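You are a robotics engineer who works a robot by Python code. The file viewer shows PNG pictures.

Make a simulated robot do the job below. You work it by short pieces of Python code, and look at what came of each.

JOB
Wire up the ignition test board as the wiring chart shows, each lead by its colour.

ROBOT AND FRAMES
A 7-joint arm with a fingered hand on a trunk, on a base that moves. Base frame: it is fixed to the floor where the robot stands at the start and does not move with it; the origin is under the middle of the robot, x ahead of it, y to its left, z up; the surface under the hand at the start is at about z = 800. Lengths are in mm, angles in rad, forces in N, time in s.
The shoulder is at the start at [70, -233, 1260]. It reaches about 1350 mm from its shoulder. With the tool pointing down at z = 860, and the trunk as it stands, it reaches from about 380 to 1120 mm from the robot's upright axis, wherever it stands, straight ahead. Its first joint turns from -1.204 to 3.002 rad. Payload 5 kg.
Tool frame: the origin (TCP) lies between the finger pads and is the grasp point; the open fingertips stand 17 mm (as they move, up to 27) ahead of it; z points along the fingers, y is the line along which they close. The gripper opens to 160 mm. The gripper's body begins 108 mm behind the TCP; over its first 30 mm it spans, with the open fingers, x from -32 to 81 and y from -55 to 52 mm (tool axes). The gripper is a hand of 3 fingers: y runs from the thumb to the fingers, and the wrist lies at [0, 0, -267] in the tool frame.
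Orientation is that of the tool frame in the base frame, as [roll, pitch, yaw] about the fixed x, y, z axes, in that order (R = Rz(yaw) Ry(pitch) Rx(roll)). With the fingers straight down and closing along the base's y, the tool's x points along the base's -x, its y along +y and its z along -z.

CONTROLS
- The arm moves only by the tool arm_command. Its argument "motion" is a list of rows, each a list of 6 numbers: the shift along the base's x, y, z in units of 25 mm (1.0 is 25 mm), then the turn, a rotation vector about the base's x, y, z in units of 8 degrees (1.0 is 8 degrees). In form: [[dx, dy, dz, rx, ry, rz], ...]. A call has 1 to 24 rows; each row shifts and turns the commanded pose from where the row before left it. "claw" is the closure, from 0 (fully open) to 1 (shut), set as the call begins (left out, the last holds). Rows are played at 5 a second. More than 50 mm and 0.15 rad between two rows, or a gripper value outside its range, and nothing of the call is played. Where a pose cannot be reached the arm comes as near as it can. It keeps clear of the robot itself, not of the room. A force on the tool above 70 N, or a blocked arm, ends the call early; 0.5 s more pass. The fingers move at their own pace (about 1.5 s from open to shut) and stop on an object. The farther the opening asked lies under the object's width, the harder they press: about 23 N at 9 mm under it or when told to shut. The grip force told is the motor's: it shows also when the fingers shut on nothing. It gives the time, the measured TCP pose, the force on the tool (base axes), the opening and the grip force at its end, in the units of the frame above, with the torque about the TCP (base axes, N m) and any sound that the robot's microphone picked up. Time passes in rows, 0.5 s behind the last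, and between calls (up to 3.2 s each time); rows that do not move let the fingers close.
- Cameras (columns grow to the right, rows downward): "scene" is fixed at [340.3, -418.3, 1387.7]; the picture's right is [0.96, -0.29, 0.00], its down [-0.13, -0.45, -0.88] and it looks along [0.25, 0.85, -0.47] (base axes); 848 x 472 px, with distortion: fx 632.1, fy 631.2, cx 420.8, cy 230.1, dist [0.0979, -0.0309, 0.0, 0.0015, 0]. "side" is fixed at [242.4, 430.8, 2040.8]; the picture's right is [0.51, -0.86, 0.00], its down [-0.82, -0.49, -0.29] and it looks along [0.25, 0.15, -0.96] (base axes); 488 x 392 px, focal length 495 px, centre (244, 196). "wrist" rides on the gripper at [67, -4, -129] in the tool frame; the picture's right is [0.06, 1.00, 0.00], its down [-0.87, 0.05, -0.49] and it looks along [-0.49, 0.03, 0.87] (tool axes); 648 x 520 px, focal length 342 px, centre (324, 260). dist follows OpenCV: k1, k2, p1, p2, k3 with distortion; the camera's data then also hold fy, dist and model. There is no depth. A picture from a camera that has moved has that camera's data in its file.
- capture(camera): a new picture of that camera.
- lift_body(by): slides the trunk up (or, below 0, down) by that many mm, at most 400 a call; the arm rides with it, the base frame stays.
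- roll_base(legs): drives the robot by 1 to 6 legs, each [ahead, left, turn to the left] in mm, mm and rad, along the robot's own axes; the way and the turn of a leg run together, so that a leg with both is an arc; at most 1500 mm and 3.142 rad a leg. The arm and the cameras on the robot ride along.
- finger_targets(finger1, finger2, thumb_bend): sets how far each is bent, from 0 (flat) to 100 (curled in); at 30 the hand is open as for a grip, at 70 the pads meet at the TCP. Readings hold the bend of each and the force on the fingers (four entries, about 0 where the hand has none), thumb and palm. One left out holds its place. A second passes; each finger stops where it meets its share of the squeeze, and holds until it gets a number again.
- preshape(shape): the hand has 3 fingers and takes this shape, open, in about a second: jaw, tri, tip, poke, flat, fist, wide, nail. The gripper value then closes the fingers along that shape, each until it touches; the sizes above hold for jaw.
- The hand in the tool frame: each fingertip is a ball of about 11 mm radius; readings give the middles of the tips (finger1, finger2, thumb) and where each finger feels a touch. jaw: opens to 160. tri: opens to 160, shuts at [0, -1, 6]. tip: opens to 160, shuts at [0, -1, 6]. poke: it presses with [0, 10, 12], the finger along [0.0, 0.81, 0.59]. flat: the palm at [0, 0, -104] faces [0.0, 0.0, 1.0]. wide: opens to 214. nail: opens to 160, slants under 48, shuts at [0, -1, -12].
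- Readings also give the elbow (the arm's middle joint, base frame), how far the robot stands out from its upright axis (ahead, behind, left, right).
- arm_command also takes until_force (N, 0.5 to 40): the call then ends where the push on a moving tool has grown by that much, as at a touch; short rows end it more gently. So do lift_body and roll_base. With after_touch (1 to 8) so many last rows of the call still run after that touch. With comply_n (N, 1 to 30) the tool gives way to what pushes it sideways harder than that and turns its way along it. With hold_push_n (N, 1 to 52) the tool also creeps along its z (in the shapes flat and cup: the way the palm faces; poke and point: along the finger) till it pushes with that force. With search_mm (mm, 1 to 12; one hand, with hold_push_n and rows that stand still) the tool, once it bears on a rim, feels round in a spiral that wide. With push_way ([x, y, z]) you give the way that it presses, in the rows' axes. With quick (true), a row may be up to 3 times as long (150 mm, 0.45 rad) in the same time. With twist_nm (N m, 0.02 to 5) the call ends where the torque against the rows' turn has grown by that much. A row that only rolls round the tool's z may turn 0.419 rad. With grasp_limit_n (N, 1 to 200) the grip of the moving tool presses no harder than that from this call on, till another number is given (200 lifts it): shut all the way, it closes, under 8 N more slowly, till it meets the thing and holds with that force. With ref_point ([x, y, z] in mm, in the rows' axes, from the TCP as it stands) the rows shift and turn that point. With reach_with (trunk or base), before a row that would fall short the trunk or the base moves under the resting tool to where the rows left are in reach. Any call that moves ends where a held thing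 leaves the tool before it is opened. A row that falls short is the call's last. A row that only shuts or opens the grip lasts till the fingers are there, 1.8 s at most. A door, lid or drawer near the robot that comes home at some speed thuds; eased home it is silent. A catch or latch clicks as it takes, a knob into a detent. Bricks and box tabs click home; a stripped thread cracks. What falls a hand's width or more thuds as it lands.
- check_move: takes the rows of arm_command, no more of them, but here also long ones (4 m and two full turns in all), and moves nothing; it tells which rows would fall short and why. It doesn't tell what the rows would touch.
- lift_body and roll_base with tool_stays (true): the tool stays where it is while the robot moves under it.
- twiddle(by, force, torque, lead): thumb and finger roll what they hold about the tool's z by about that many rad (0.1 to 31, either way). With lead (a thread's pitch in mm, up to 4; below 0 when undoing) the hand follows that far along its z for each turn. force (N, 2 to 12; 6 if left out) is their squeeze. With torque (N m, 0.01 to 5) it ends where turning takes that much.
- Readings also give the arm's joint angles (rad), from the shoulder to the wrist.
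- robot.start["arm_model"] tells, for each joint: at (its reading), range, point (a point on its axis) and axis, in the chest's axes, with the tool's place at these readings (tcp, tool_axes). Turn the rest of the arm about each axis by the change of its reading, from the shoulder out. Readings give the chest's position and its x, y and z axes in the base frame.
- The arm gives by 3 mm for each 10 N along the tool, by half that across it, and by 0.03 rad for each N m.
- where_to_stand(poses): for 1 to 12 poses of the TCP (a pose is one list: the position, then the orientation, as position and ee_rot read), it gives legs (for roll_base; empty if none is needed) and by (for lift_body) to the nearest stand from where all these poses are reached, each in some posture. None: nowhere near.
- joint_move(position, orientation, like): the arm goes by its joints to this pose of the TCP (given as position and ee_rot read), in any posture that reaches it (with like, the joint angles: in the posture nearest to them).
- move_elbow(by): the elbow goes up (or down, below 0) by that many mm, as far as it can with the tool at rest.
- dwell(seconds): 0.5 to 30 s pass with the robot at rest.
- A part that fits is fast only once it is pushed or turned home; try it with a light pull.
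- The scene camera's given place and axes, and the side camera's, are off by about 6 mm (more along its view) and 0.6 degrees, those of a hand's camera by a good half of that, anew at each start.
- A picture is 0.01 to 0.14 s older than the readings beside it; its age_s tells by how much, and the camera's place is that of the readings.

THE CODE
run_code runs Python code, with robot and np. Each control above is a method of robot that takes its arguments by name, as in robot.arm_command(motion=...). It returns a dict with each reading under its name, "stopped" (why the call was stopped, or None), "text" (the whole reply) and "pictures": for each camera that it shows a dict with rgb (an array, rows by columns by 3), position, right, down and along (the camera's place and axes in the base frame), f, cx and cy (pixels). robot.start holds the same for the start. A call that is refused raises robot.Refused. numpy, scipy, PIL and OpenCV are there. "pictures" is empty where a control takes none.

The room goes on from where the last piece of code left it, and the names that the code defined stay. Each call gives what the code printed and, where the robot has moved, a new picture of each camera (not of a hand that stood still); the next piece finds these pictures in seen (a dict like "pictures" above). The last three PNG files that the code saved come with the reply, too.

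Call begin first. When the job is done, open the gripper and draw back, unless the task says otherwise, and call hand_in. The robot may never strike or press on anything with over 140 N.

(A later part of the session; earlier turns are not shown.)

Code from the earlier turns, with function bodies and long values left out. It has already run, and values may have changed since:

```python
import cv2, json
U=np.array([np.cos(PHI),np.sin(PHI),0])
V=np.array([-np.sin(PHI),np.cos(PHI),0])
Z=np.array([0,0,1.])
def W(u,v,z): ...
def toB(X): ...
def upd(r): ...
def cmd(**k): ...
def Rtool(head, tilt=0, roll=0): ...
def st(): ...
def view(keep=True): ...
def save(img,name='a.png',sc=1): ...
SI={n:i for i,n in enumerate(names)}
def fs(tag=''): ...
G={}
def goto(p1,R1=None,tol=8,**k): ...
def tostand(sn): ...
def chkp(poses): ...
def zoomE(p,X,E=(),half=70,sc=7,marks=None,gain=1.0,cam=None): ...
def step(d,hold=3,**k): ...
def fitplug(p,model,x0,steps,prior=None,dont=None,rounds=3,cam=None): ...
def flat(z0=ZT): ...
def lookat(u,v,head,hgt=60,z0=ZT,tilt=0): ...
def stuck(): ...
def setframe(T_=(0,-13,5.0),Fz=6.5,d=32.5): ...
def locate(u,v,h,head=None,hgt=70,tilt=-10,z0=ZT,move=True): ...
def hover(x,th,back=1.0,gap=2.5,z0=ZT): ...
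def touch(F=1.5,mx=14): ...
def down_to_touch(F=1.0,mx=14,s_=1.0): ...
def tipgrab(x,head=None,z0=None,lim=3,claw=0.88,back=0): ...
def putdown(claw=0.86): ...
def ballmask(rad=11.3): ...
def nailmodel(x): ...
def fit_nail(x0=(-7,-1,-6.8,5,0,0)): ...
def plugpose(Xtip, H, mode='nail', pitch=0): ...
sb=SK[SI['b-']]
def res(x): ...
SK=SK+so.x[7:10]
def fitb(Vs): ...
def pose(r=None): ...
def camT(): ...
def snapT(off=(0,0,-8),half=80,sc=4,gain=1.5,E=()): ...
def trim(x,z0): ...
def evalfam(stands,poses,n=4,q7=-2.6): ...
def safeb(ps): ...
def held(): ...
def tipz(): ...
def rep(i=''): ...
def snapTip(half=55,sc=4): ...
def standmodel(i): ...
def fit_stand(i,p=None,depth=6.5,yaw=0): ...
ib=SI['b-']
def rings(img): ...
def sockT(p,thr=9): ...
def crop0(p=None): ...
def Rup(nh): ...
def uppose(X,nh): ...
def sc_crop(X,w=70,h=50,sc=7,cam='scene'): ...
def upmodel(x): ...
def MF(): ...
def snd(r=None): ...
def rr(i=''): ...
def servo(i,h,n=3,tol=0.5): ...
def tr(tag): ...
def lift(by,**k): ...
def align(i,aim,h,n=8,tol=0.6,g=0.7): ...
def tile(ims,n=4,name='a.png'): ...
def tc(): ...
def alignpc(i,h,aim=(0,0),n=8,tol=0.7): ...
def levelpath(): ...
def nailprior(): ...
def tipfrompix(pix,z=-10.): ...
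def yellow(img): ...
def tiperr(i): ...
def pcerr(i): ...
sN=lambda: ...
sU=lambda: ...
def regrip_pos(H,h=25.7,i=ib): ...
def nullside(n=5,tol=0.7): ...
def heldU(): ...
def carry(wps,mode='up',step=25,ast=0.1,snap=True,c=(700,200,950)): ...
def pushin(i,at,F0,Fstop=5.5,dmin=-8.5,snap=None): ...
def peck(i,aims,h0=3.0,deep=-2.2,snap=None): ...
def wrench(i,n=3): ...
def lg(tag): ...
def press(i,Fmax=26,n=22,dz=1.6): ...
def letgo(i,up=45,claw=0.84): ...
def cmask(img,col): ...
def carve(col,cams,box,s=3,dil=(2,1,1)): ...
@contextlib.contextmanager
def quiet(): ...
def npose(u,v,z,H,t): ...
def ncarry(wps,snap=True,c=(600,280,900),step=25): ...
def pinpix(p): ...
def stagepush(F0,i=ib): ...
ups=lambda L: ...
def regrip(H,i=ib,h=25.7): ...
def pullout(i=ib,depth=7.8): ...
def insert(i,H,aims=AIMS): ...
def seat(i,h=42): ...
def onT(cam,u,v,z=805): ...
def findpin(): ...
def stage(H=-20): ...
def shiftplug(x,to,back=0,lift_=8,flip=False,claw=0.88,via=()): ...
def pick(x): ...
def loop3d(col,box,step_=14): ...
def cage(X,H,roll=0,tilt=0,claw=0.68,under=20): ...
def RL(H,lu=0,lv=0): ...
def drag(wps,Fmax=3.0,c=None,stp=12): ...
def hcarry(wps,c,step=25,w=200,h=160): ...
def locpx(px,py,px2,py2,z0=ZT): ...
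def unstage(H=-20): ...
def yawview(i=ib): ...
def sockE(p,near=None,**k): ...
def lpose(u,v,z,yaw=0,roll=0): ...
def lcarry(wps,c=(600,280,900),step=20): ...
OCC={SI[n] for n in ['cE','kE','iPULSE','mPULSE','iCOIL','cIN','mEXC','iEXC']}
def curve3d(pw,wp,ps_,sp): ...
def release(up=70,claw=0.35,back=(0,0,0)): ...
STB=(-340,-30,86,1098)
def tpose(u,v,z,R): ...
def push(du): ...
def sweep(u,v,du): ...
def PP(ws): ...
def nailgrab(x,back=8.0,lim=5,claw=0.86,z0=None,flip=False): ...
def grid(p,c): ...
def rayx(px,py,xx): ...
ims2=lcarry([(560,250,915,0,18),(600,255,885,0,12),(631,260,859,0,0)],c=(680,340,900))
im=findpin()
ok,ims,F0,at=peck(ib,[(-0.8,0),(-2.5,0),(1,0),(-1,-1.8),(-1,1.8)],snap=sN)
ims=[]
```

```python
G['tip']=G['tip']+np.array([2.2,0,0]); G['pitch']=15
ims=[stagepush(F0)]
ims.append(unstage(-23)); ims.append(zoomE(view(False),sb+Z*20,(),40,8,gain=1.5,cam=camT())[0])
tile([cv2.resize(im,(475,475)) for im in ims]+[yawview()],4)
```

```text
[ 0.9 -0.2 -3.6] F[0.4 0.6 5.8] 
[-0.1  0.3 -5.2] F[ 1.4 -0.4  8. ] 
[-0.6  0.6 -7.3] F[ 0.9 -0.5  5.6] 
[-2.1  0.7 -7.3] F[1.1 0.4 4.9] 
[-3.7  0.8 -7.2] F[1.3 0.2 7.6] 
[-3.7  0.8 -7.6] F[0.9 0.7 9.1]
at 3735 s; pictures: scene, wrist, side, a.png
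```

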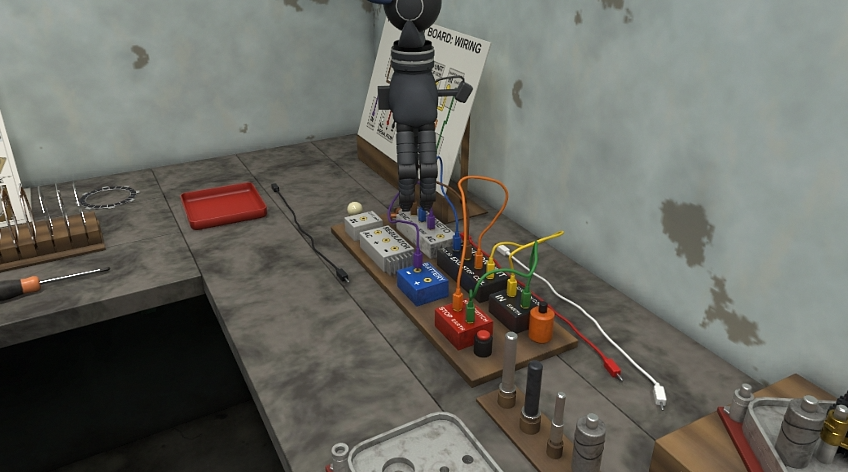

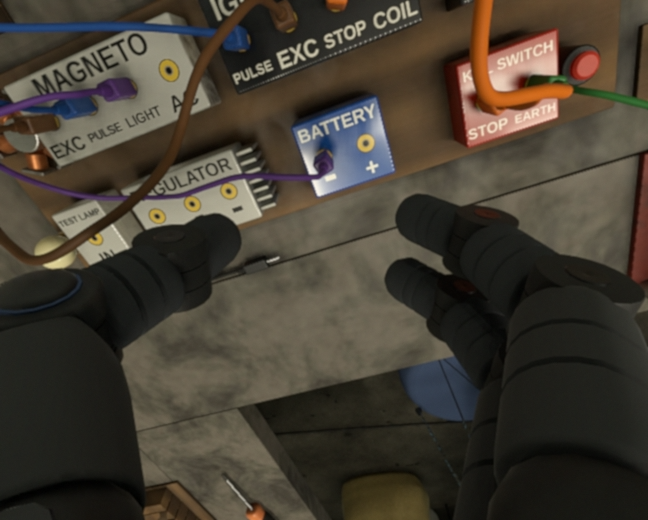

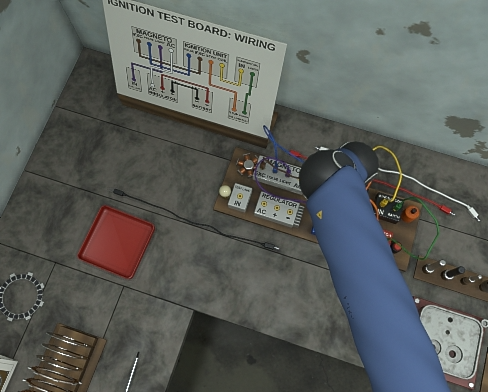

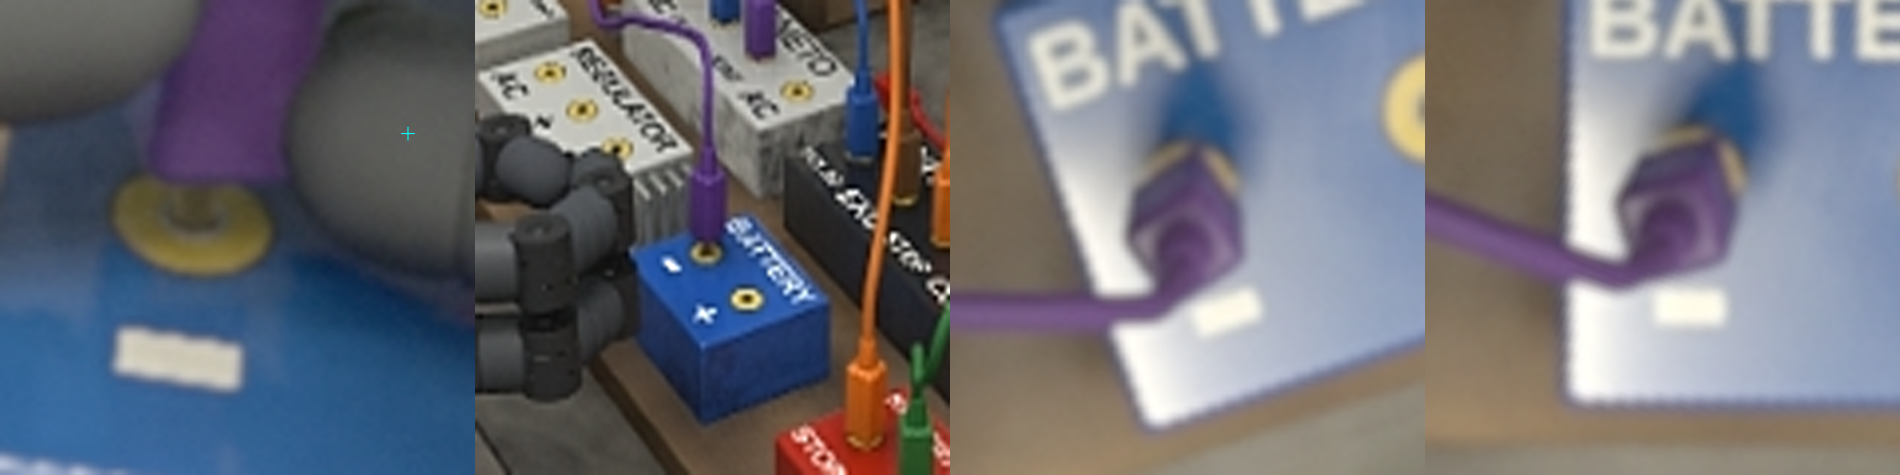

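```python
goto(W(625,250,1000),Rtool(20,0)); goto(W(625,255,985),Rtool(75,0)); print(MF())
ims=regrip(75); print(MF())
ims+=pullout()
tile(ims,5)
```

```text
pose error (np.float64(4.869887001854177), np.float64(0.22312378402360364))
[ 1.59  0.27 -0.4 ]
pinch [69.0, 74.0, 69.0] [[14.8, 12.8, 7.2], [-15.5, 0.5, 4.7], [0.3, -12.8, 4.1]] [8.2, 0.0, 0.1, 0.1, 9.5, 0.1] 0.4 12.5
[-0.16  0.23  0.12] [[11.0, 5.9, 6.8], None, [4.2, -5.1, 4.9]]
[-0.16  0.23  0.12]
side 1 [-0.27  0.55 -0.08]
tip [ 7.85 -1.24 39.19]
['26.3 F-2.7 ', '29.3 F-2.9 ', '31.4 F0.5 ', '33.1 F0.4 ', '34.4 F0.0 ', '37.7 F-0.2 ']
out [69.0, 73.0, 69.0] [[15.6, 12.2, 7.2], [-15.5, 0.5, 4.7], [0.3, -11.8, 4.4]] [8.6, 0.0, 0.1, 0.0, 9.8, 0.0] 0.1 11.6
at 3759 s; pictures: scene, wrist, side, a.png
```

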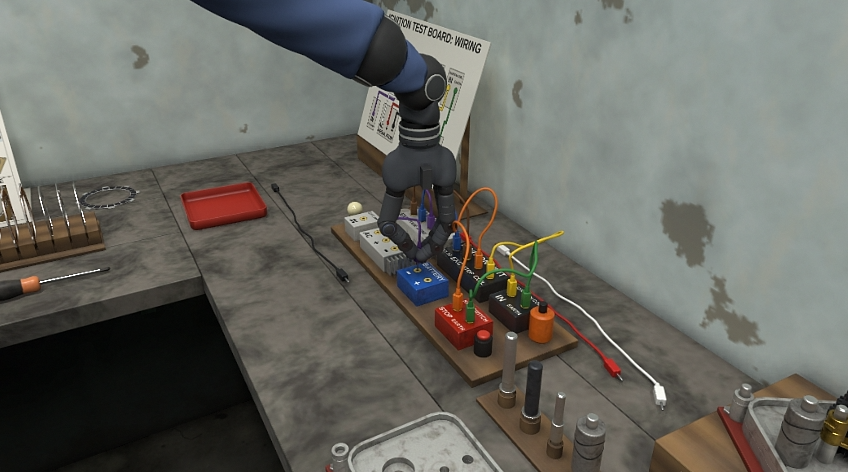

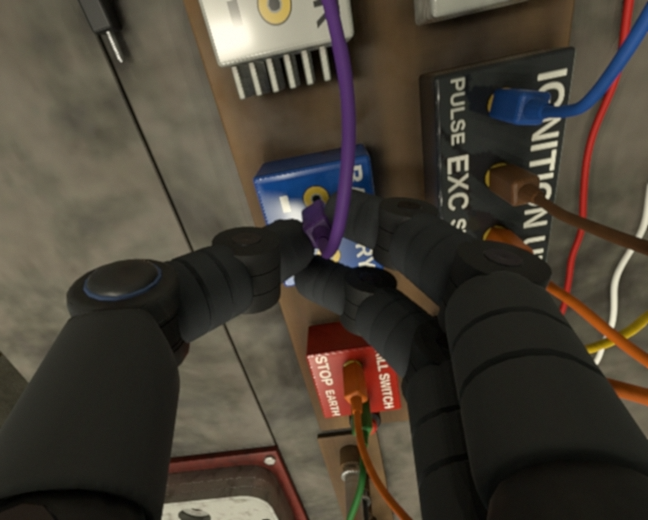

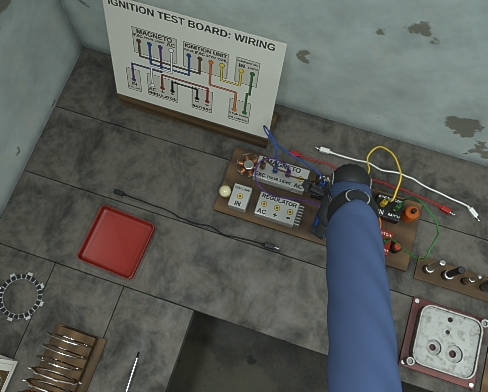

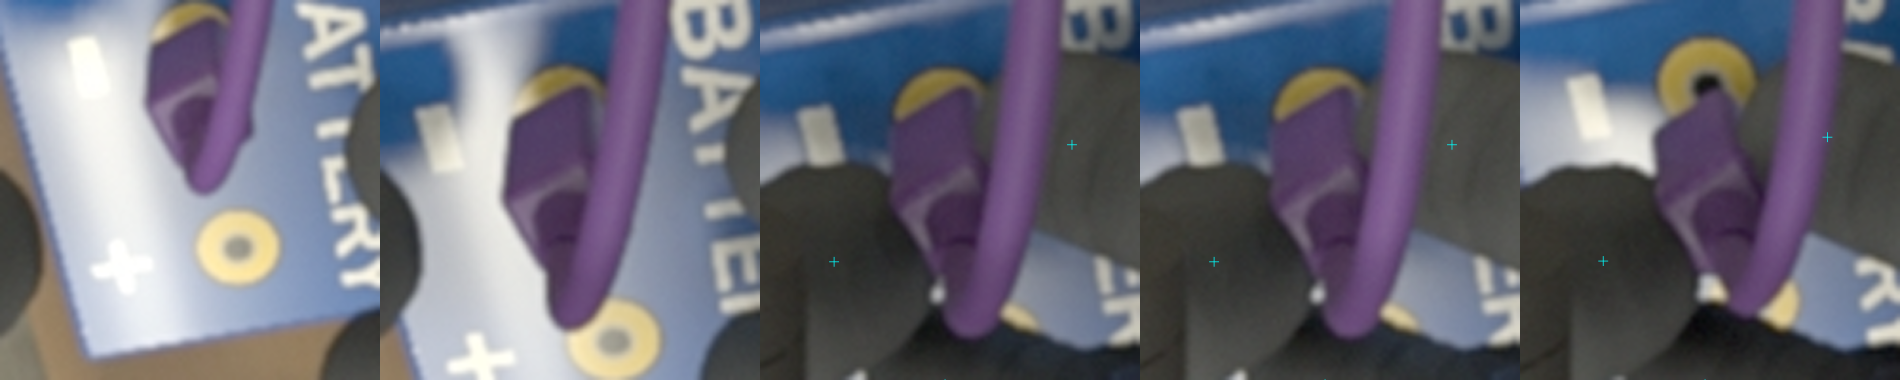

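```python
it=SI['lamp']; print(toB(SK[it]))
ims=carry([(661,277,885,75),(610,300,895,75),(590,380,900,78),(590,460,900,80),(620,491,890,80),(661,491,882,80)],c=(690,420,920))
print(MF()); tile(ims,3)
```

```text
[662.2  491.33 847.39]
[-0.02 -0.1  -0.6 ]
at 3765 s; pictures: scene, wrist, side, a.png
```

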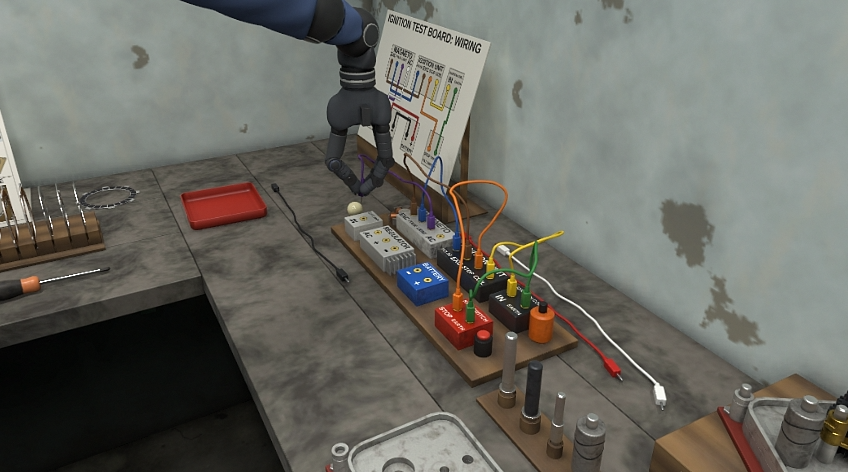

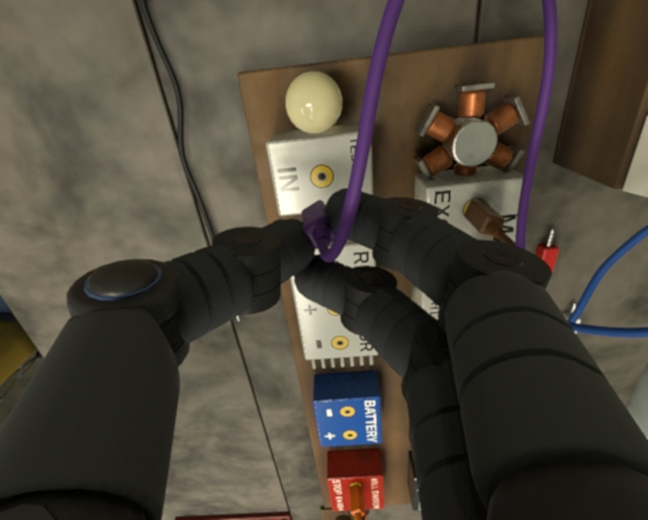

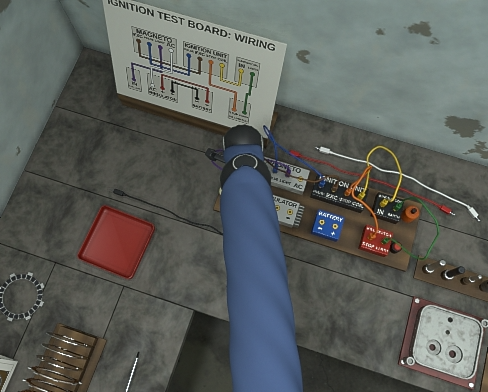

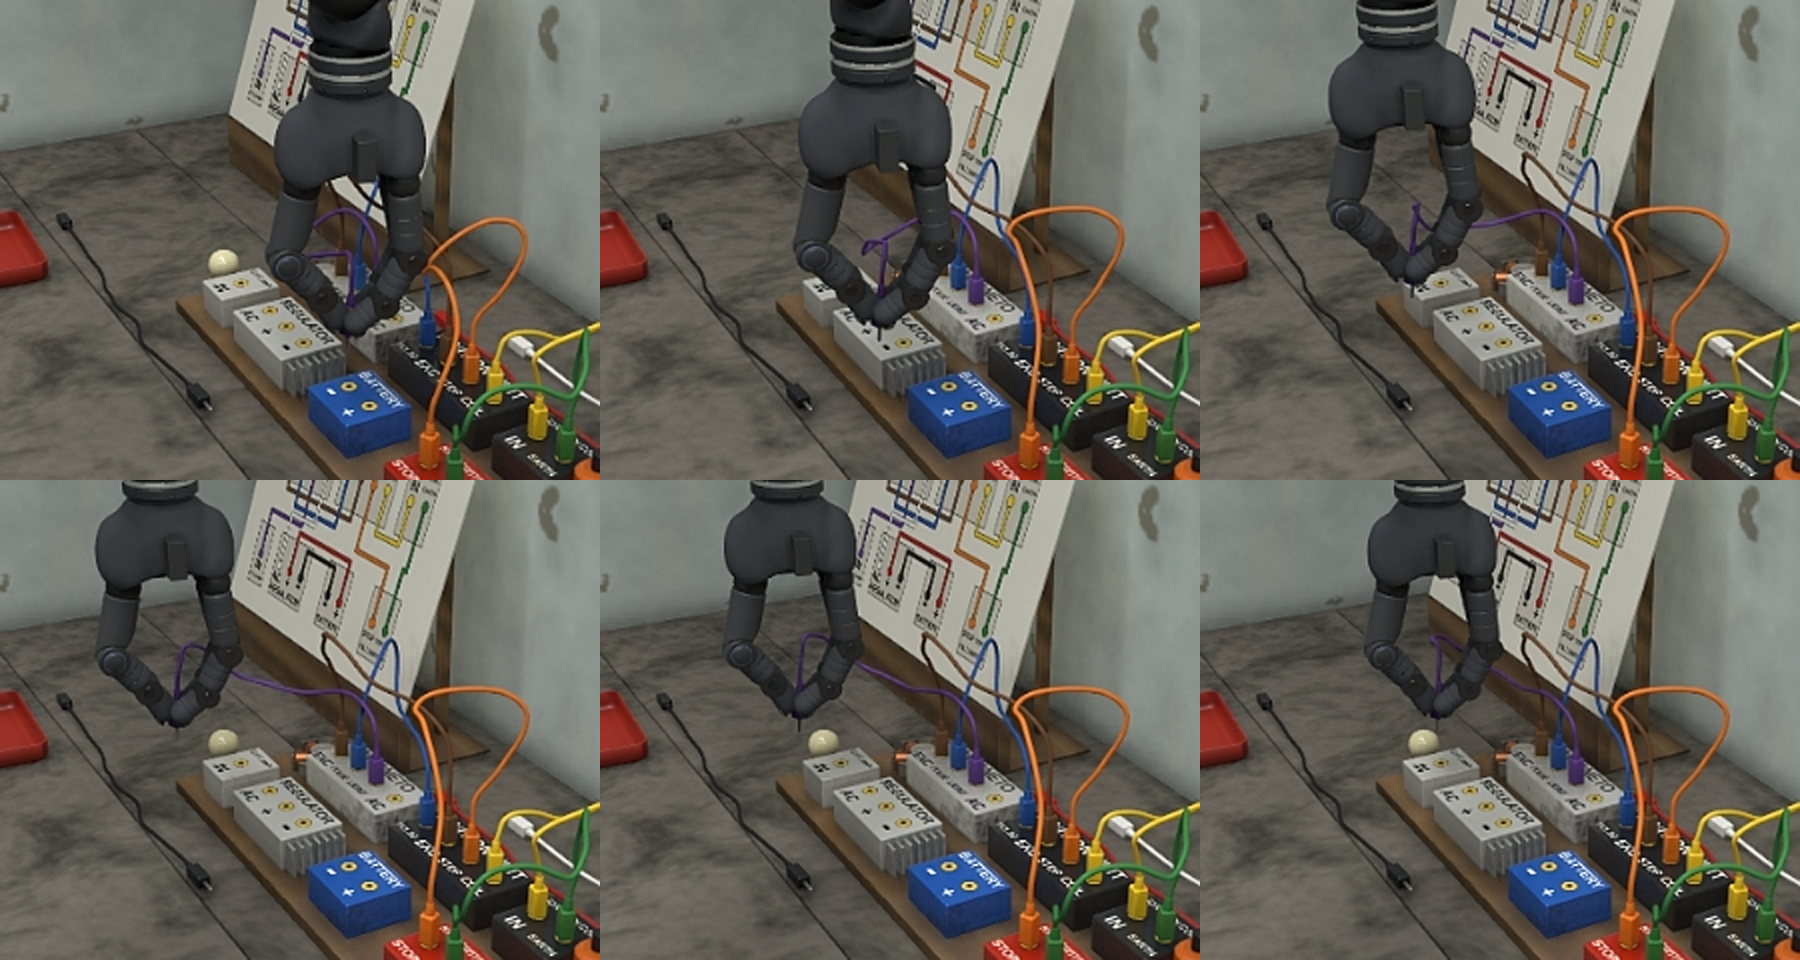

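```python
ok,ims=insert(it,80); print(MF())
tile(ims[-3:]+[sc_crop(SK[it]+Z*20,45,45,6)],4)
```

```text
aim (0, 0) at [-0.2 -0.1  3.1]: [-0.3  0.2  0.8] F0.2 [-0.7 -0.  -0.2] F0.1 [-0.1  1.6 -0.2] F0.3 [-0.4  1.  -1.9] F1.5 [-0.7  0.6 -2.7] F1.7
True [-0.67  0.64]
[-0.6  1.1 -3.4] F[1.  0.3 1.8] 
[-0.8  0.8 -3.6] F[1.3 0.9 2.7] 
[-0.   0.8 -4.6] F[0.5 0.3 3.4] 
[-0.4  0.7 -5.1] F[1.1 0.6 4.1] 
[-0.6 -0.8 -8.5] F[0.9 1.1 3.2] 
[0.95 1.11 2.64]
at 3777 s; pictures: scene, wrist, side, a.png
```

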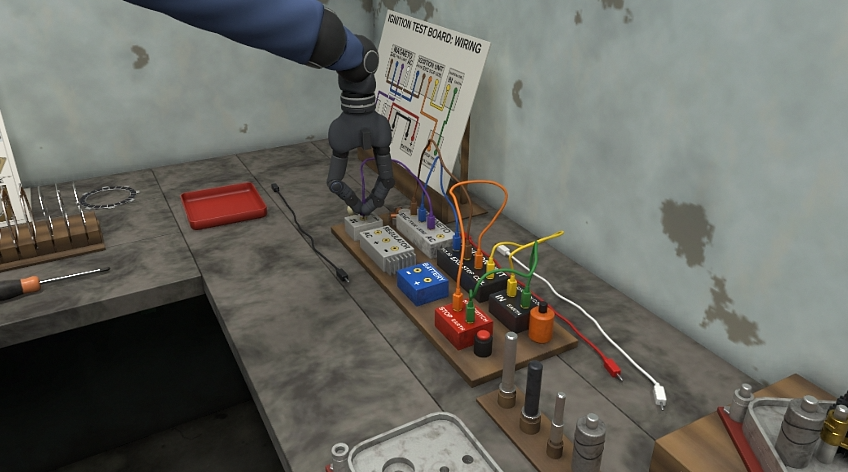

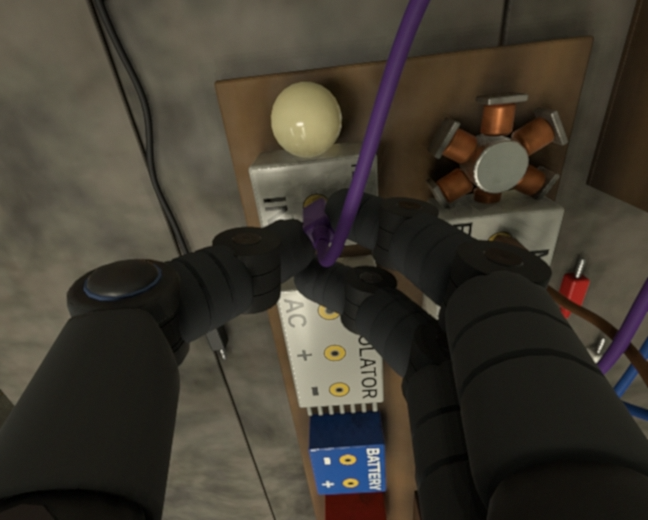

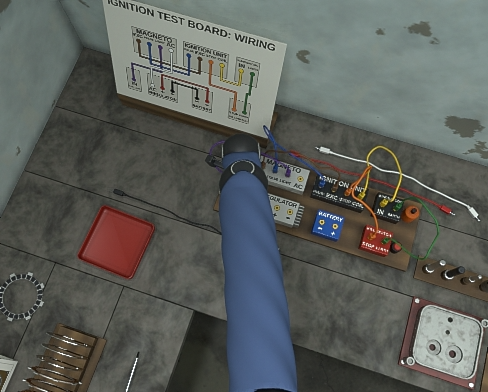

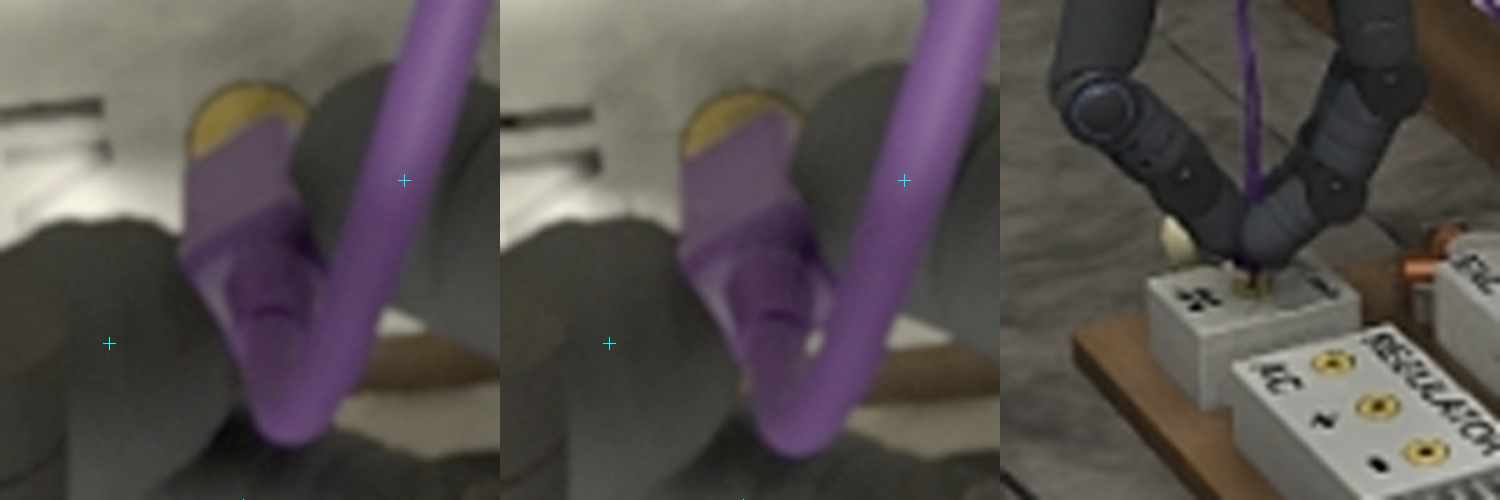

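```python
def letgo(i,up=60,claw=0.84,drift=(0,0)):
    step([0,0,-2.5],2); print('last',toB(pcerr(i)).round(1),MF().round(1),snd())
    F=MF(); step([0,0,F[2]*0.55+1],1); s_=snd(); cmd(motion=[[0]*6]*5,claw=claw); s_+=snd()
    step([0,0,8],2); s_+=snd()
    return rise(up,drift)
def rise(up,drift=(0,0),Fm=3.0):
    n=max(1,int(up/9))
    for k in range(n):
        step(W(drift[0]/n,drift[1]/n,up/n),2)
        if np.linalg.norm(MF())>Fm: print('hooked',toB(pose()[0]).round(),MF().round(1)); step([0,0,-10],1); return False
    print('off',toB(pose()[0]).round(),MF().round(1)); return True
got,ims=seat(it); print(got)
if got: letgo(it,80); OCC.add(it)
tile(ims+[sc_crop(SK[it]+Z*20,45,45,6)],4)
```

```text
shut [70.0, 72.0, 70.0] [[14.9, 9.9, 7.2], [-14.8, 4.9, 4.6], [0.6, -7.8, 4.0]] [4.5, 0.1, 0.1, 0.1, 5.7, 0.0] 0.0 8.3
0 [-1.3 -0.8 41. ] [0.7 0.3 2.8] [-22. -12. -25.] 6.8 7.8  []
1 [-1.4 -0.4 40.8] [0.6 0.  5.6] [  1.  -1. -10.] 7.3 8.7  []
2 [-0.7 -0.6 39.1] [-0.1  0.2  8.6] [  7. -23. -16.] 7.9 10.3  []
3 [ 0.2  0.1 40.2] [-0.3 -0.2 10.6] [ 21. -50.   3.] 8.3 11.5  []
4 [-0.8 -0.5 38.4] [-0.3  0.3 10.6] [ 16. -44.   2.] 9.0 11.5  []
5 [-1.  -0.4 38. ] [-0.5 -1.  11.8] [ 46. -67.  12.] 9.1 12.6  []
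6 [-1.8 -0.7 34. ] [0.2 0.5 7.8] [ 11. -58.   1.] 9.6 11.2  ['heard: snap']
True
last [-2.1 -0.7 34.1] [ 1.2  0.2 10.2] []
off [658. 485. 976.] [-0.3  0.3  0.8]
at 3807 s; pictures: scene, wrist, side, a.png
```

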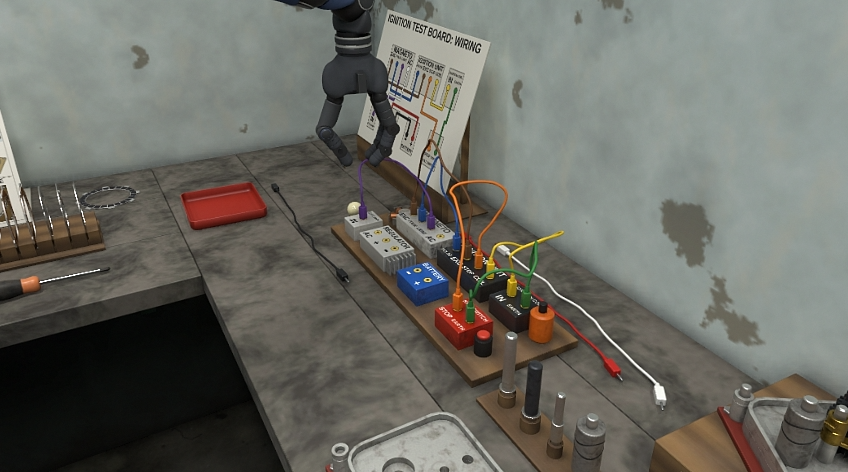

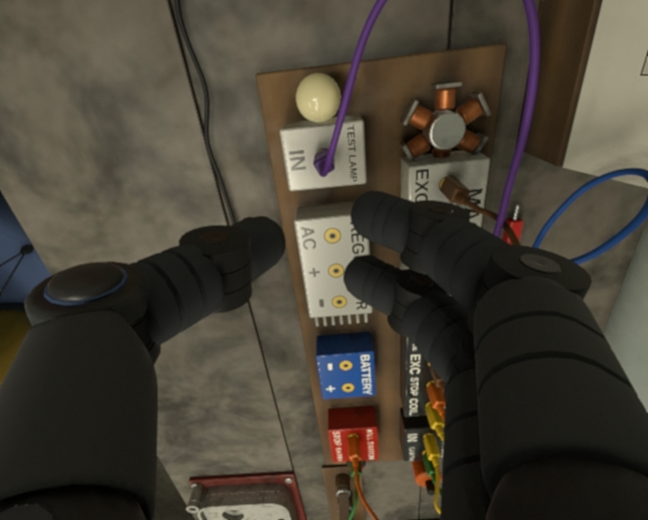

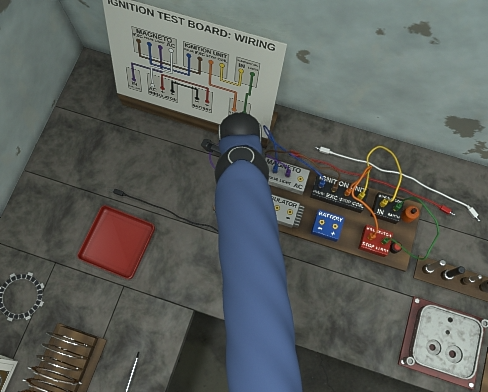

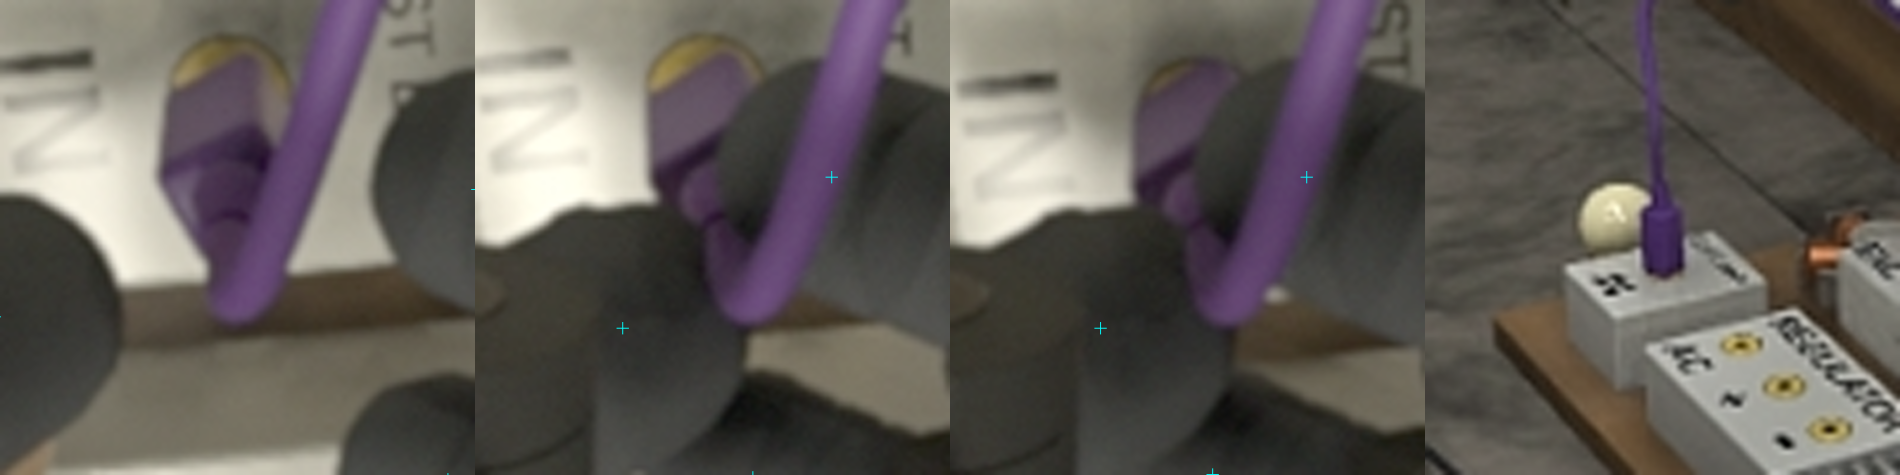

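```python
rise(45,(-30,0))
P=PP([(580,440,1090,60,0,0),(570,250,1130,0,5,0),(650,60,1130,-60,10,0),(760,0,1100,-90,10,0)]); assert chkp(P)
for p_,R_ in P: goto(p_,R_,step=35)
tostand(STB); st()
print(chkp(PP([(790,-60,1000,-150,0,0),(790,-60,960,-200,0,0),(790,-60,960,-250,0,0),(810,-85,900,-290,0,0),(817,-84,810,-292,0,0)])))
```

```text
off [ 627.  484. 1019.] [-0.3  0.   0.3]
pose error (np.float64(5.747324159462297), np.float64(0.2424638173728543))
stand [-339.  -25.   87. 1096.] drift [9.3 0.6] [0.529, 2.405, -1.044, 1.328, -1.269, 0.625, -0.77]
tcpB [ 760.27   11.62 1099.8 ] zB [0.18, 0.01, -0.98] xB [0.01, -1.0, -0.0] F [0.4, 0.3, -0.5] w 27.1 g 0.1 q [0.529, 2.405, -1.044, 1.328, -1.269, 0.625, -0.77] elb [ 286.22 -172.53 1448.8 ] None
True
at 3824 s; pictures: scene, wrist, side
```

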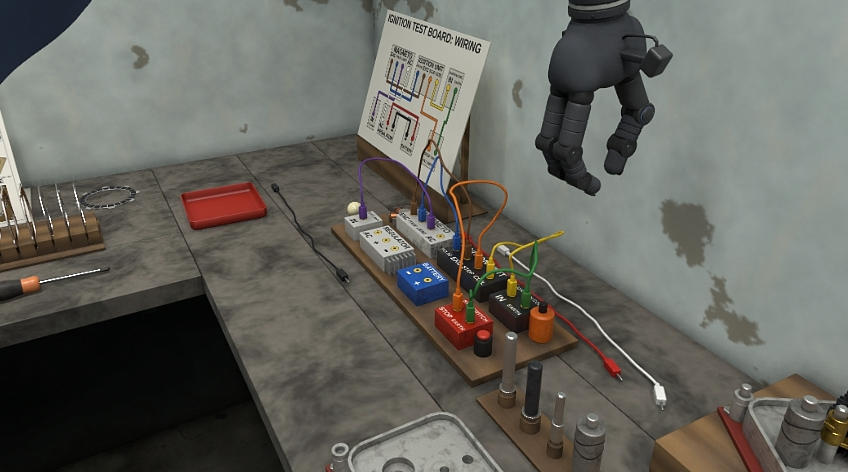

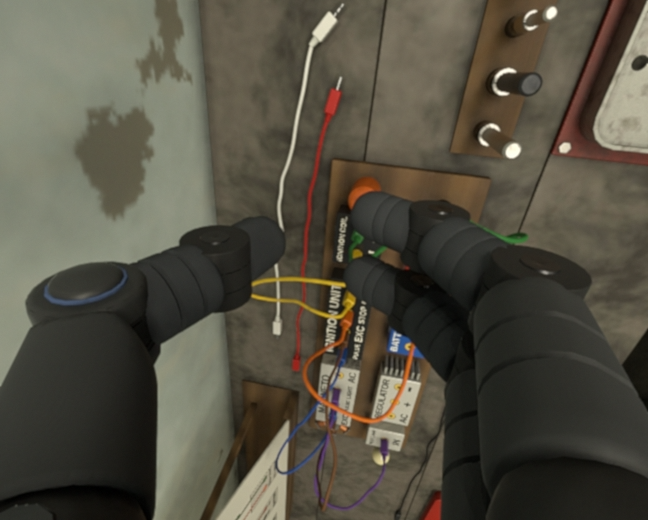

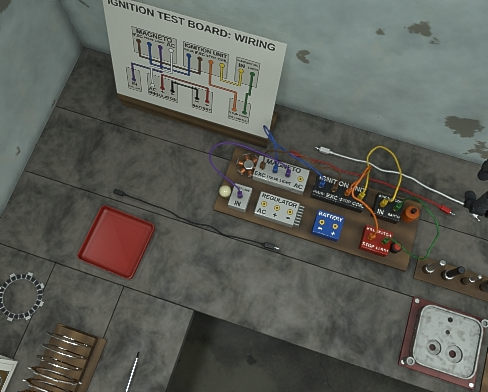

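```python
for p_,R_ in PP([(790,-60,1010,-150,0,0),(790,-65,970,-200,0,0),(790,-70,960,-250,0,0),(800,-85,940,-285,0,0)]): goto(p_,R_,step=30)
upd(robot.preshape(shape='nail')); cmd(motion=[[0]*6]*6,claw=0.86)
goto(W(808,-105,880),Rtool(-285,0)); st()
x,im=locate(816,-91,245,move=False); save(im,'a.png')
```

```text
tcpB [ 807.86 -102.94  882.2 ] zB [-0.0, -0.0, -1.0] xB [0.26, 0.97, -0.0] F [-0.7, 0.2, 0.1] w 22.0 g 0.1 q [0.67, 2.18, -1.438, 1.103, -1.168, 0.7, 2.463] elb [ 365.65 -171.53 1328.  ] None
plug [817.35 -92.12 231.02] 1.0 0.02
at 3837 s; pictures: scene, wrist, side, a.png
```

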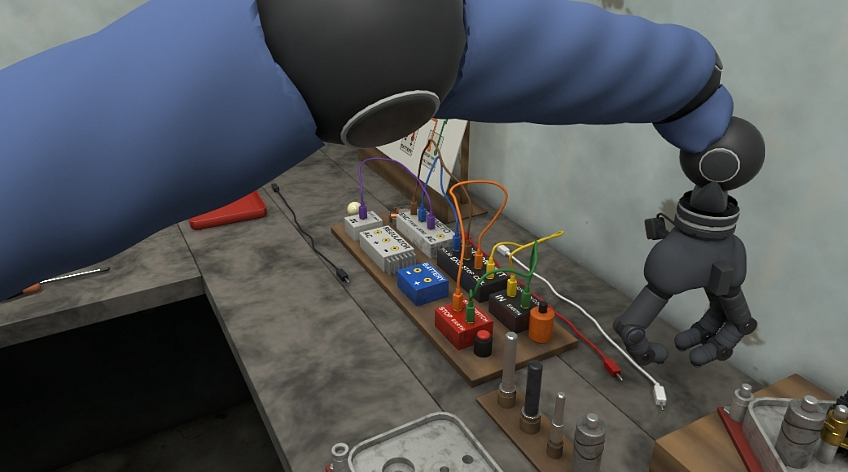

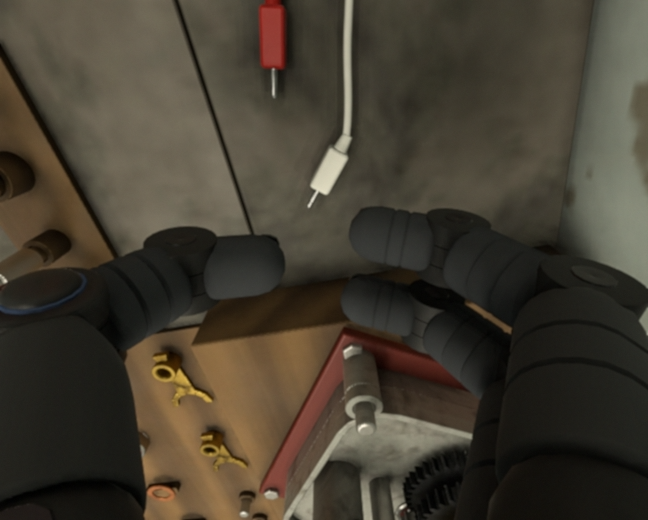

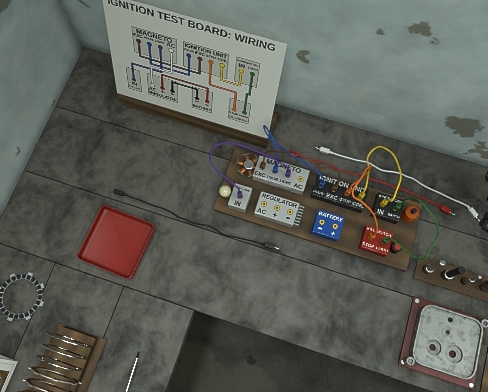

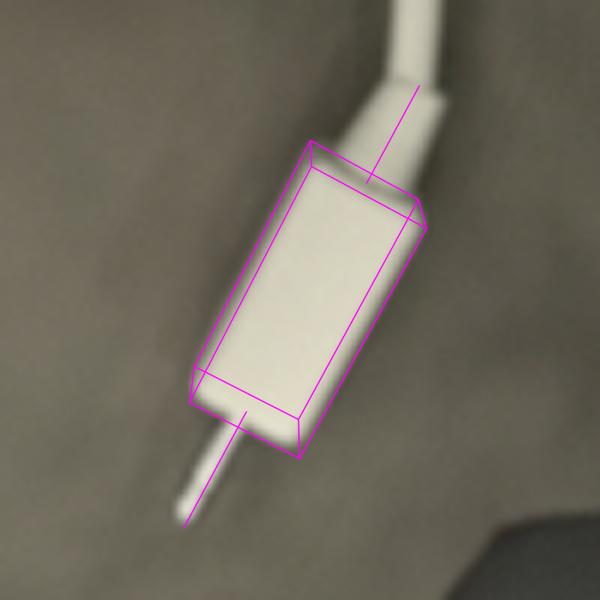

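```python
print([j['range'] for j in robot.start['arm_model']['joints']] if 'joints' in robot.start['arm_model'] else robot.start['arm_model'])
for H in (-295,-300,-305,-309):
    print(H,chkp(PP([(822,-86,870,H,0,0),(822,-86,800,H,0,0),(822,-86,950,H,5,0)])))
```

```text
{'at': [2.13663, -0.10437, -1.78024, 1.59174, -1.28439, 0.55327, 1.71688], 'range': [[-1.15192, 2.96706], [-0.40143, 2.56563], [-2.56563, 2.56563], [0.03491, 2.51327], [-1.46608, 1.46608], [-2.00713, 2.00713], [-3.00197, 3.00197]], 'point': [[64.4, -144.7, 0.9], [64.4, -232.6, 0.9], [205.5, -215.0, 91.4], [535.6, -137.3, 293.7], [570.9, 279.0, 211.3], [620.6, 286.1, 131.5], [621.0, 286.0, 76.5]], 'axis': [[0.0, -1.0, 0.0005], [0.5398, -0.0004, -0.8418], [0.8372, 0.1044, 0.5368], [-0.5462, 0.2071, 0.8116], [0.8376, 0.1247, 0.5319], [-0.1458, 0.9893, -0.0025], [0.0079, -0.0013, -1.0]], 'slides': [False, False, False, False, False, False, False], 'tcp': [622.7, 285.7, -135.2], 'tool_axes': [[-1.0, -0.0003, -0.0079], [-0.0003, 1.0, -0.0013], [0.0079, -0.0013, -1.0]]}
-295 True
-300 True
-305 True
-309 True
at 3837 s; pictures: scene, wrist, side
```

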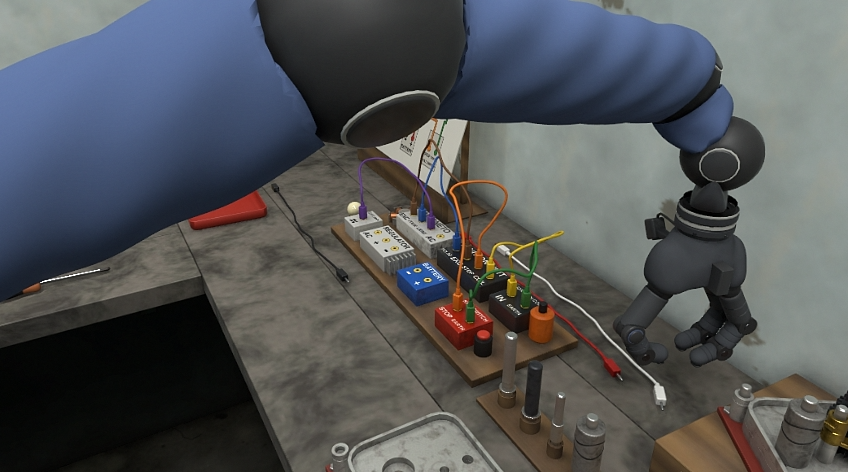

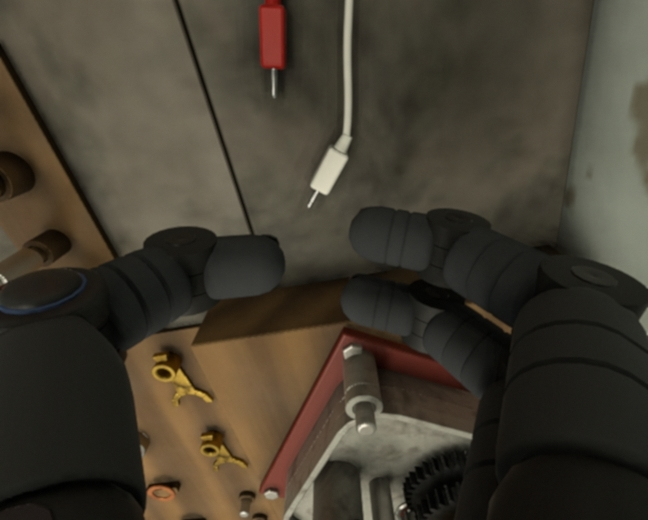

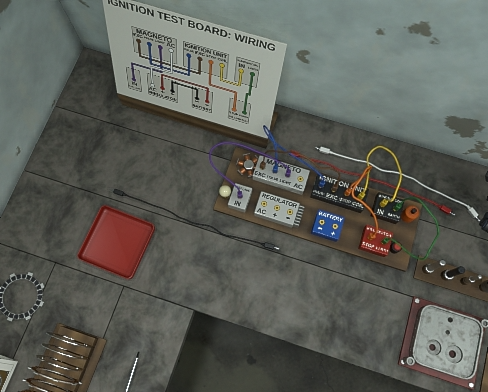

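```python
ims=nailgrab(x,claw=0.87); print(G['c'],G['tip']); st(); assert held(); nailprior()
tile(ims,3)
```

```text
trim [817.09 -90.54 230.5 ] [-0.3  1.6 -0.5] 0.94 0.02
touch 9 [823.47 -84.16 799.5 ] err [-0.3  0.4  0. ] [-0.53, -0.68, 3.56] [[15.9, 19.9, -2.2], [-14.1, 20.1, -1.4], [0.4, -22.7, -1.4]]
 [74.0, 73.0, 59.0] [[14.9, 12.7, -12.6], [-14.8, 13.3, -12.4], [-0.3, -16.2, -14.1]] [3.5, 3.0, 0.0, 0.1, 4.1, 0.1] 7.8 5.3
[[15.0, 7.7, -6.1], [-13.4, 6.4, -8.5], [-0.9, -6.3, -14.7]]
 [73.0, 73.0, 59.0] [[14.9, 12.7, -12.6], [-14.8, 13.3, -12.4], [-0.3, -16.2, -14.1]] [1.2, 1.9, 0.0, 0.0, 3.2, 0.0] 7.6 5.4
[[13.9, 3.7, -8.1], [-13.8, 5.4, -12.9], [-1.2, -5.9, -12.8]] None
in hand [-9.09 -0.79 -6.64  7.54  0.47 -1.55] tip [-35.36  -4.26  -6.33] 0.87 0.04
[-9.09 -0.79 -6.64] [-35.36  -4.26  -6.33]
tcpB [822.3  -83.68 820.8 ] zB [-0.01, -0.0, -1.0] xB [0.64, 0.77, -0.0] F [0.0, -0.3, -0.9] w 7.6 g 5.4 q [0.792, 2.087, -1.464, 1.033, -1.223, 0.604, 2.855] elb [ 390.77 -167.59 1270.5 ] None
at 3855 s; pictures: scene, wrist, side, a.png
```

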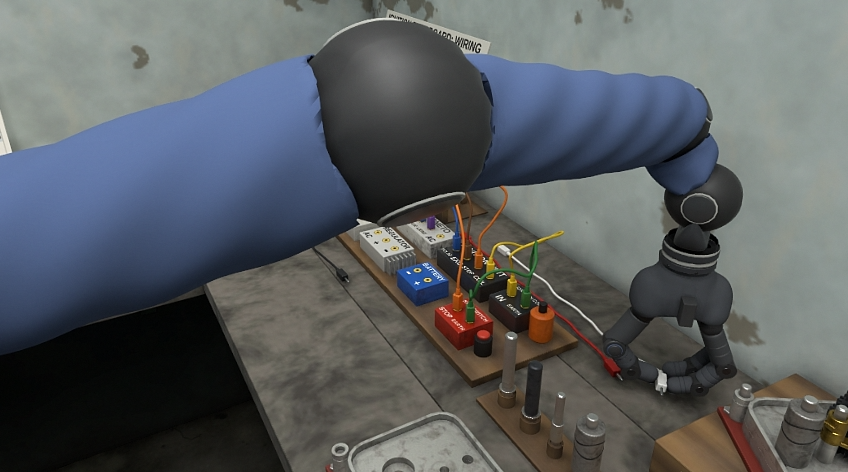

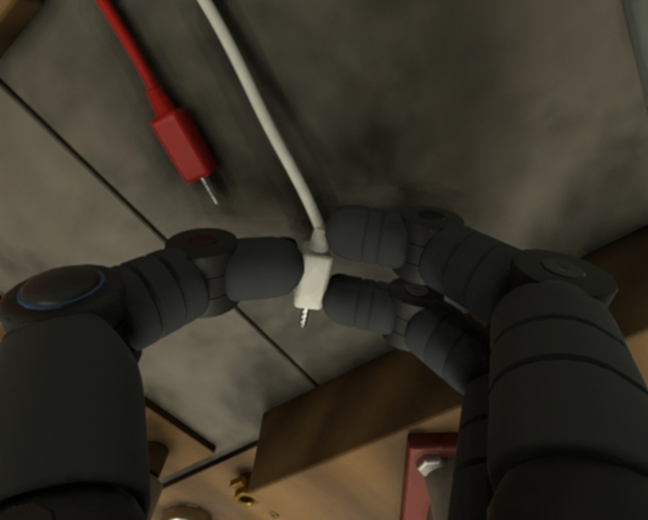

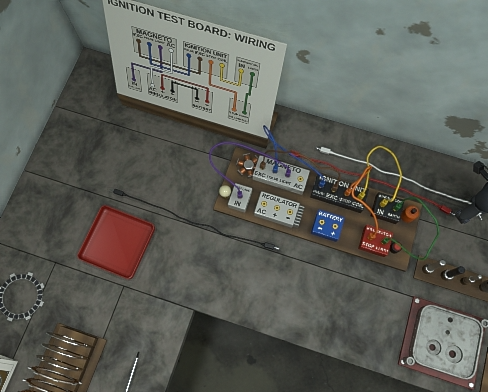

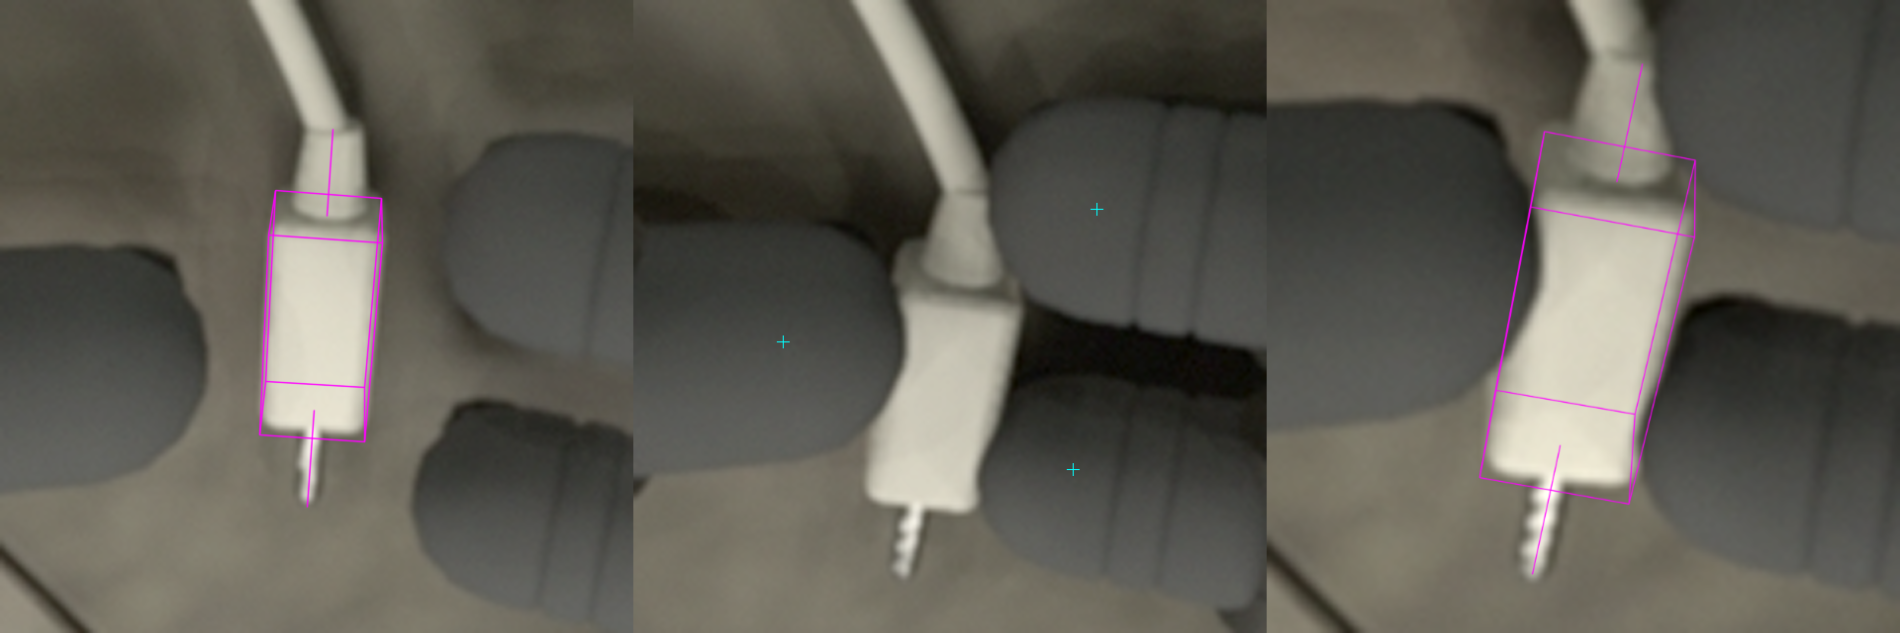

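```python
ims=hcarry([(835,-90,870,-290,0,0),(845,-95,950,-282,5,0),(850,-100,1100,-278,20,0),(850,-100,1180,-275,30,0),(850,-95,1245,-275,38,0),(850,-80,1360,-270,65,0)],(850,80,980))
tile(ims,3)
```

```text
[837. -91. 870.] [ 0.6  0.2 -0.6] []
[844. -93. 951.] [ 0.8 -0.5  0.2] []
[ 850.  -99. 1100.] [ 0.3 -0.4 -0.4] []
[ 850. -103. 1181.] [-0.3 -0.6 -0.8] []
[ 850.  -93. 1245.] [ 0.1 -0.  -0.3] []
[ 847.  -80. 1360.] [ 0.8  0.2 -0.9] []
at 3865 s; pictures: scene, wrist, side, a.png
```

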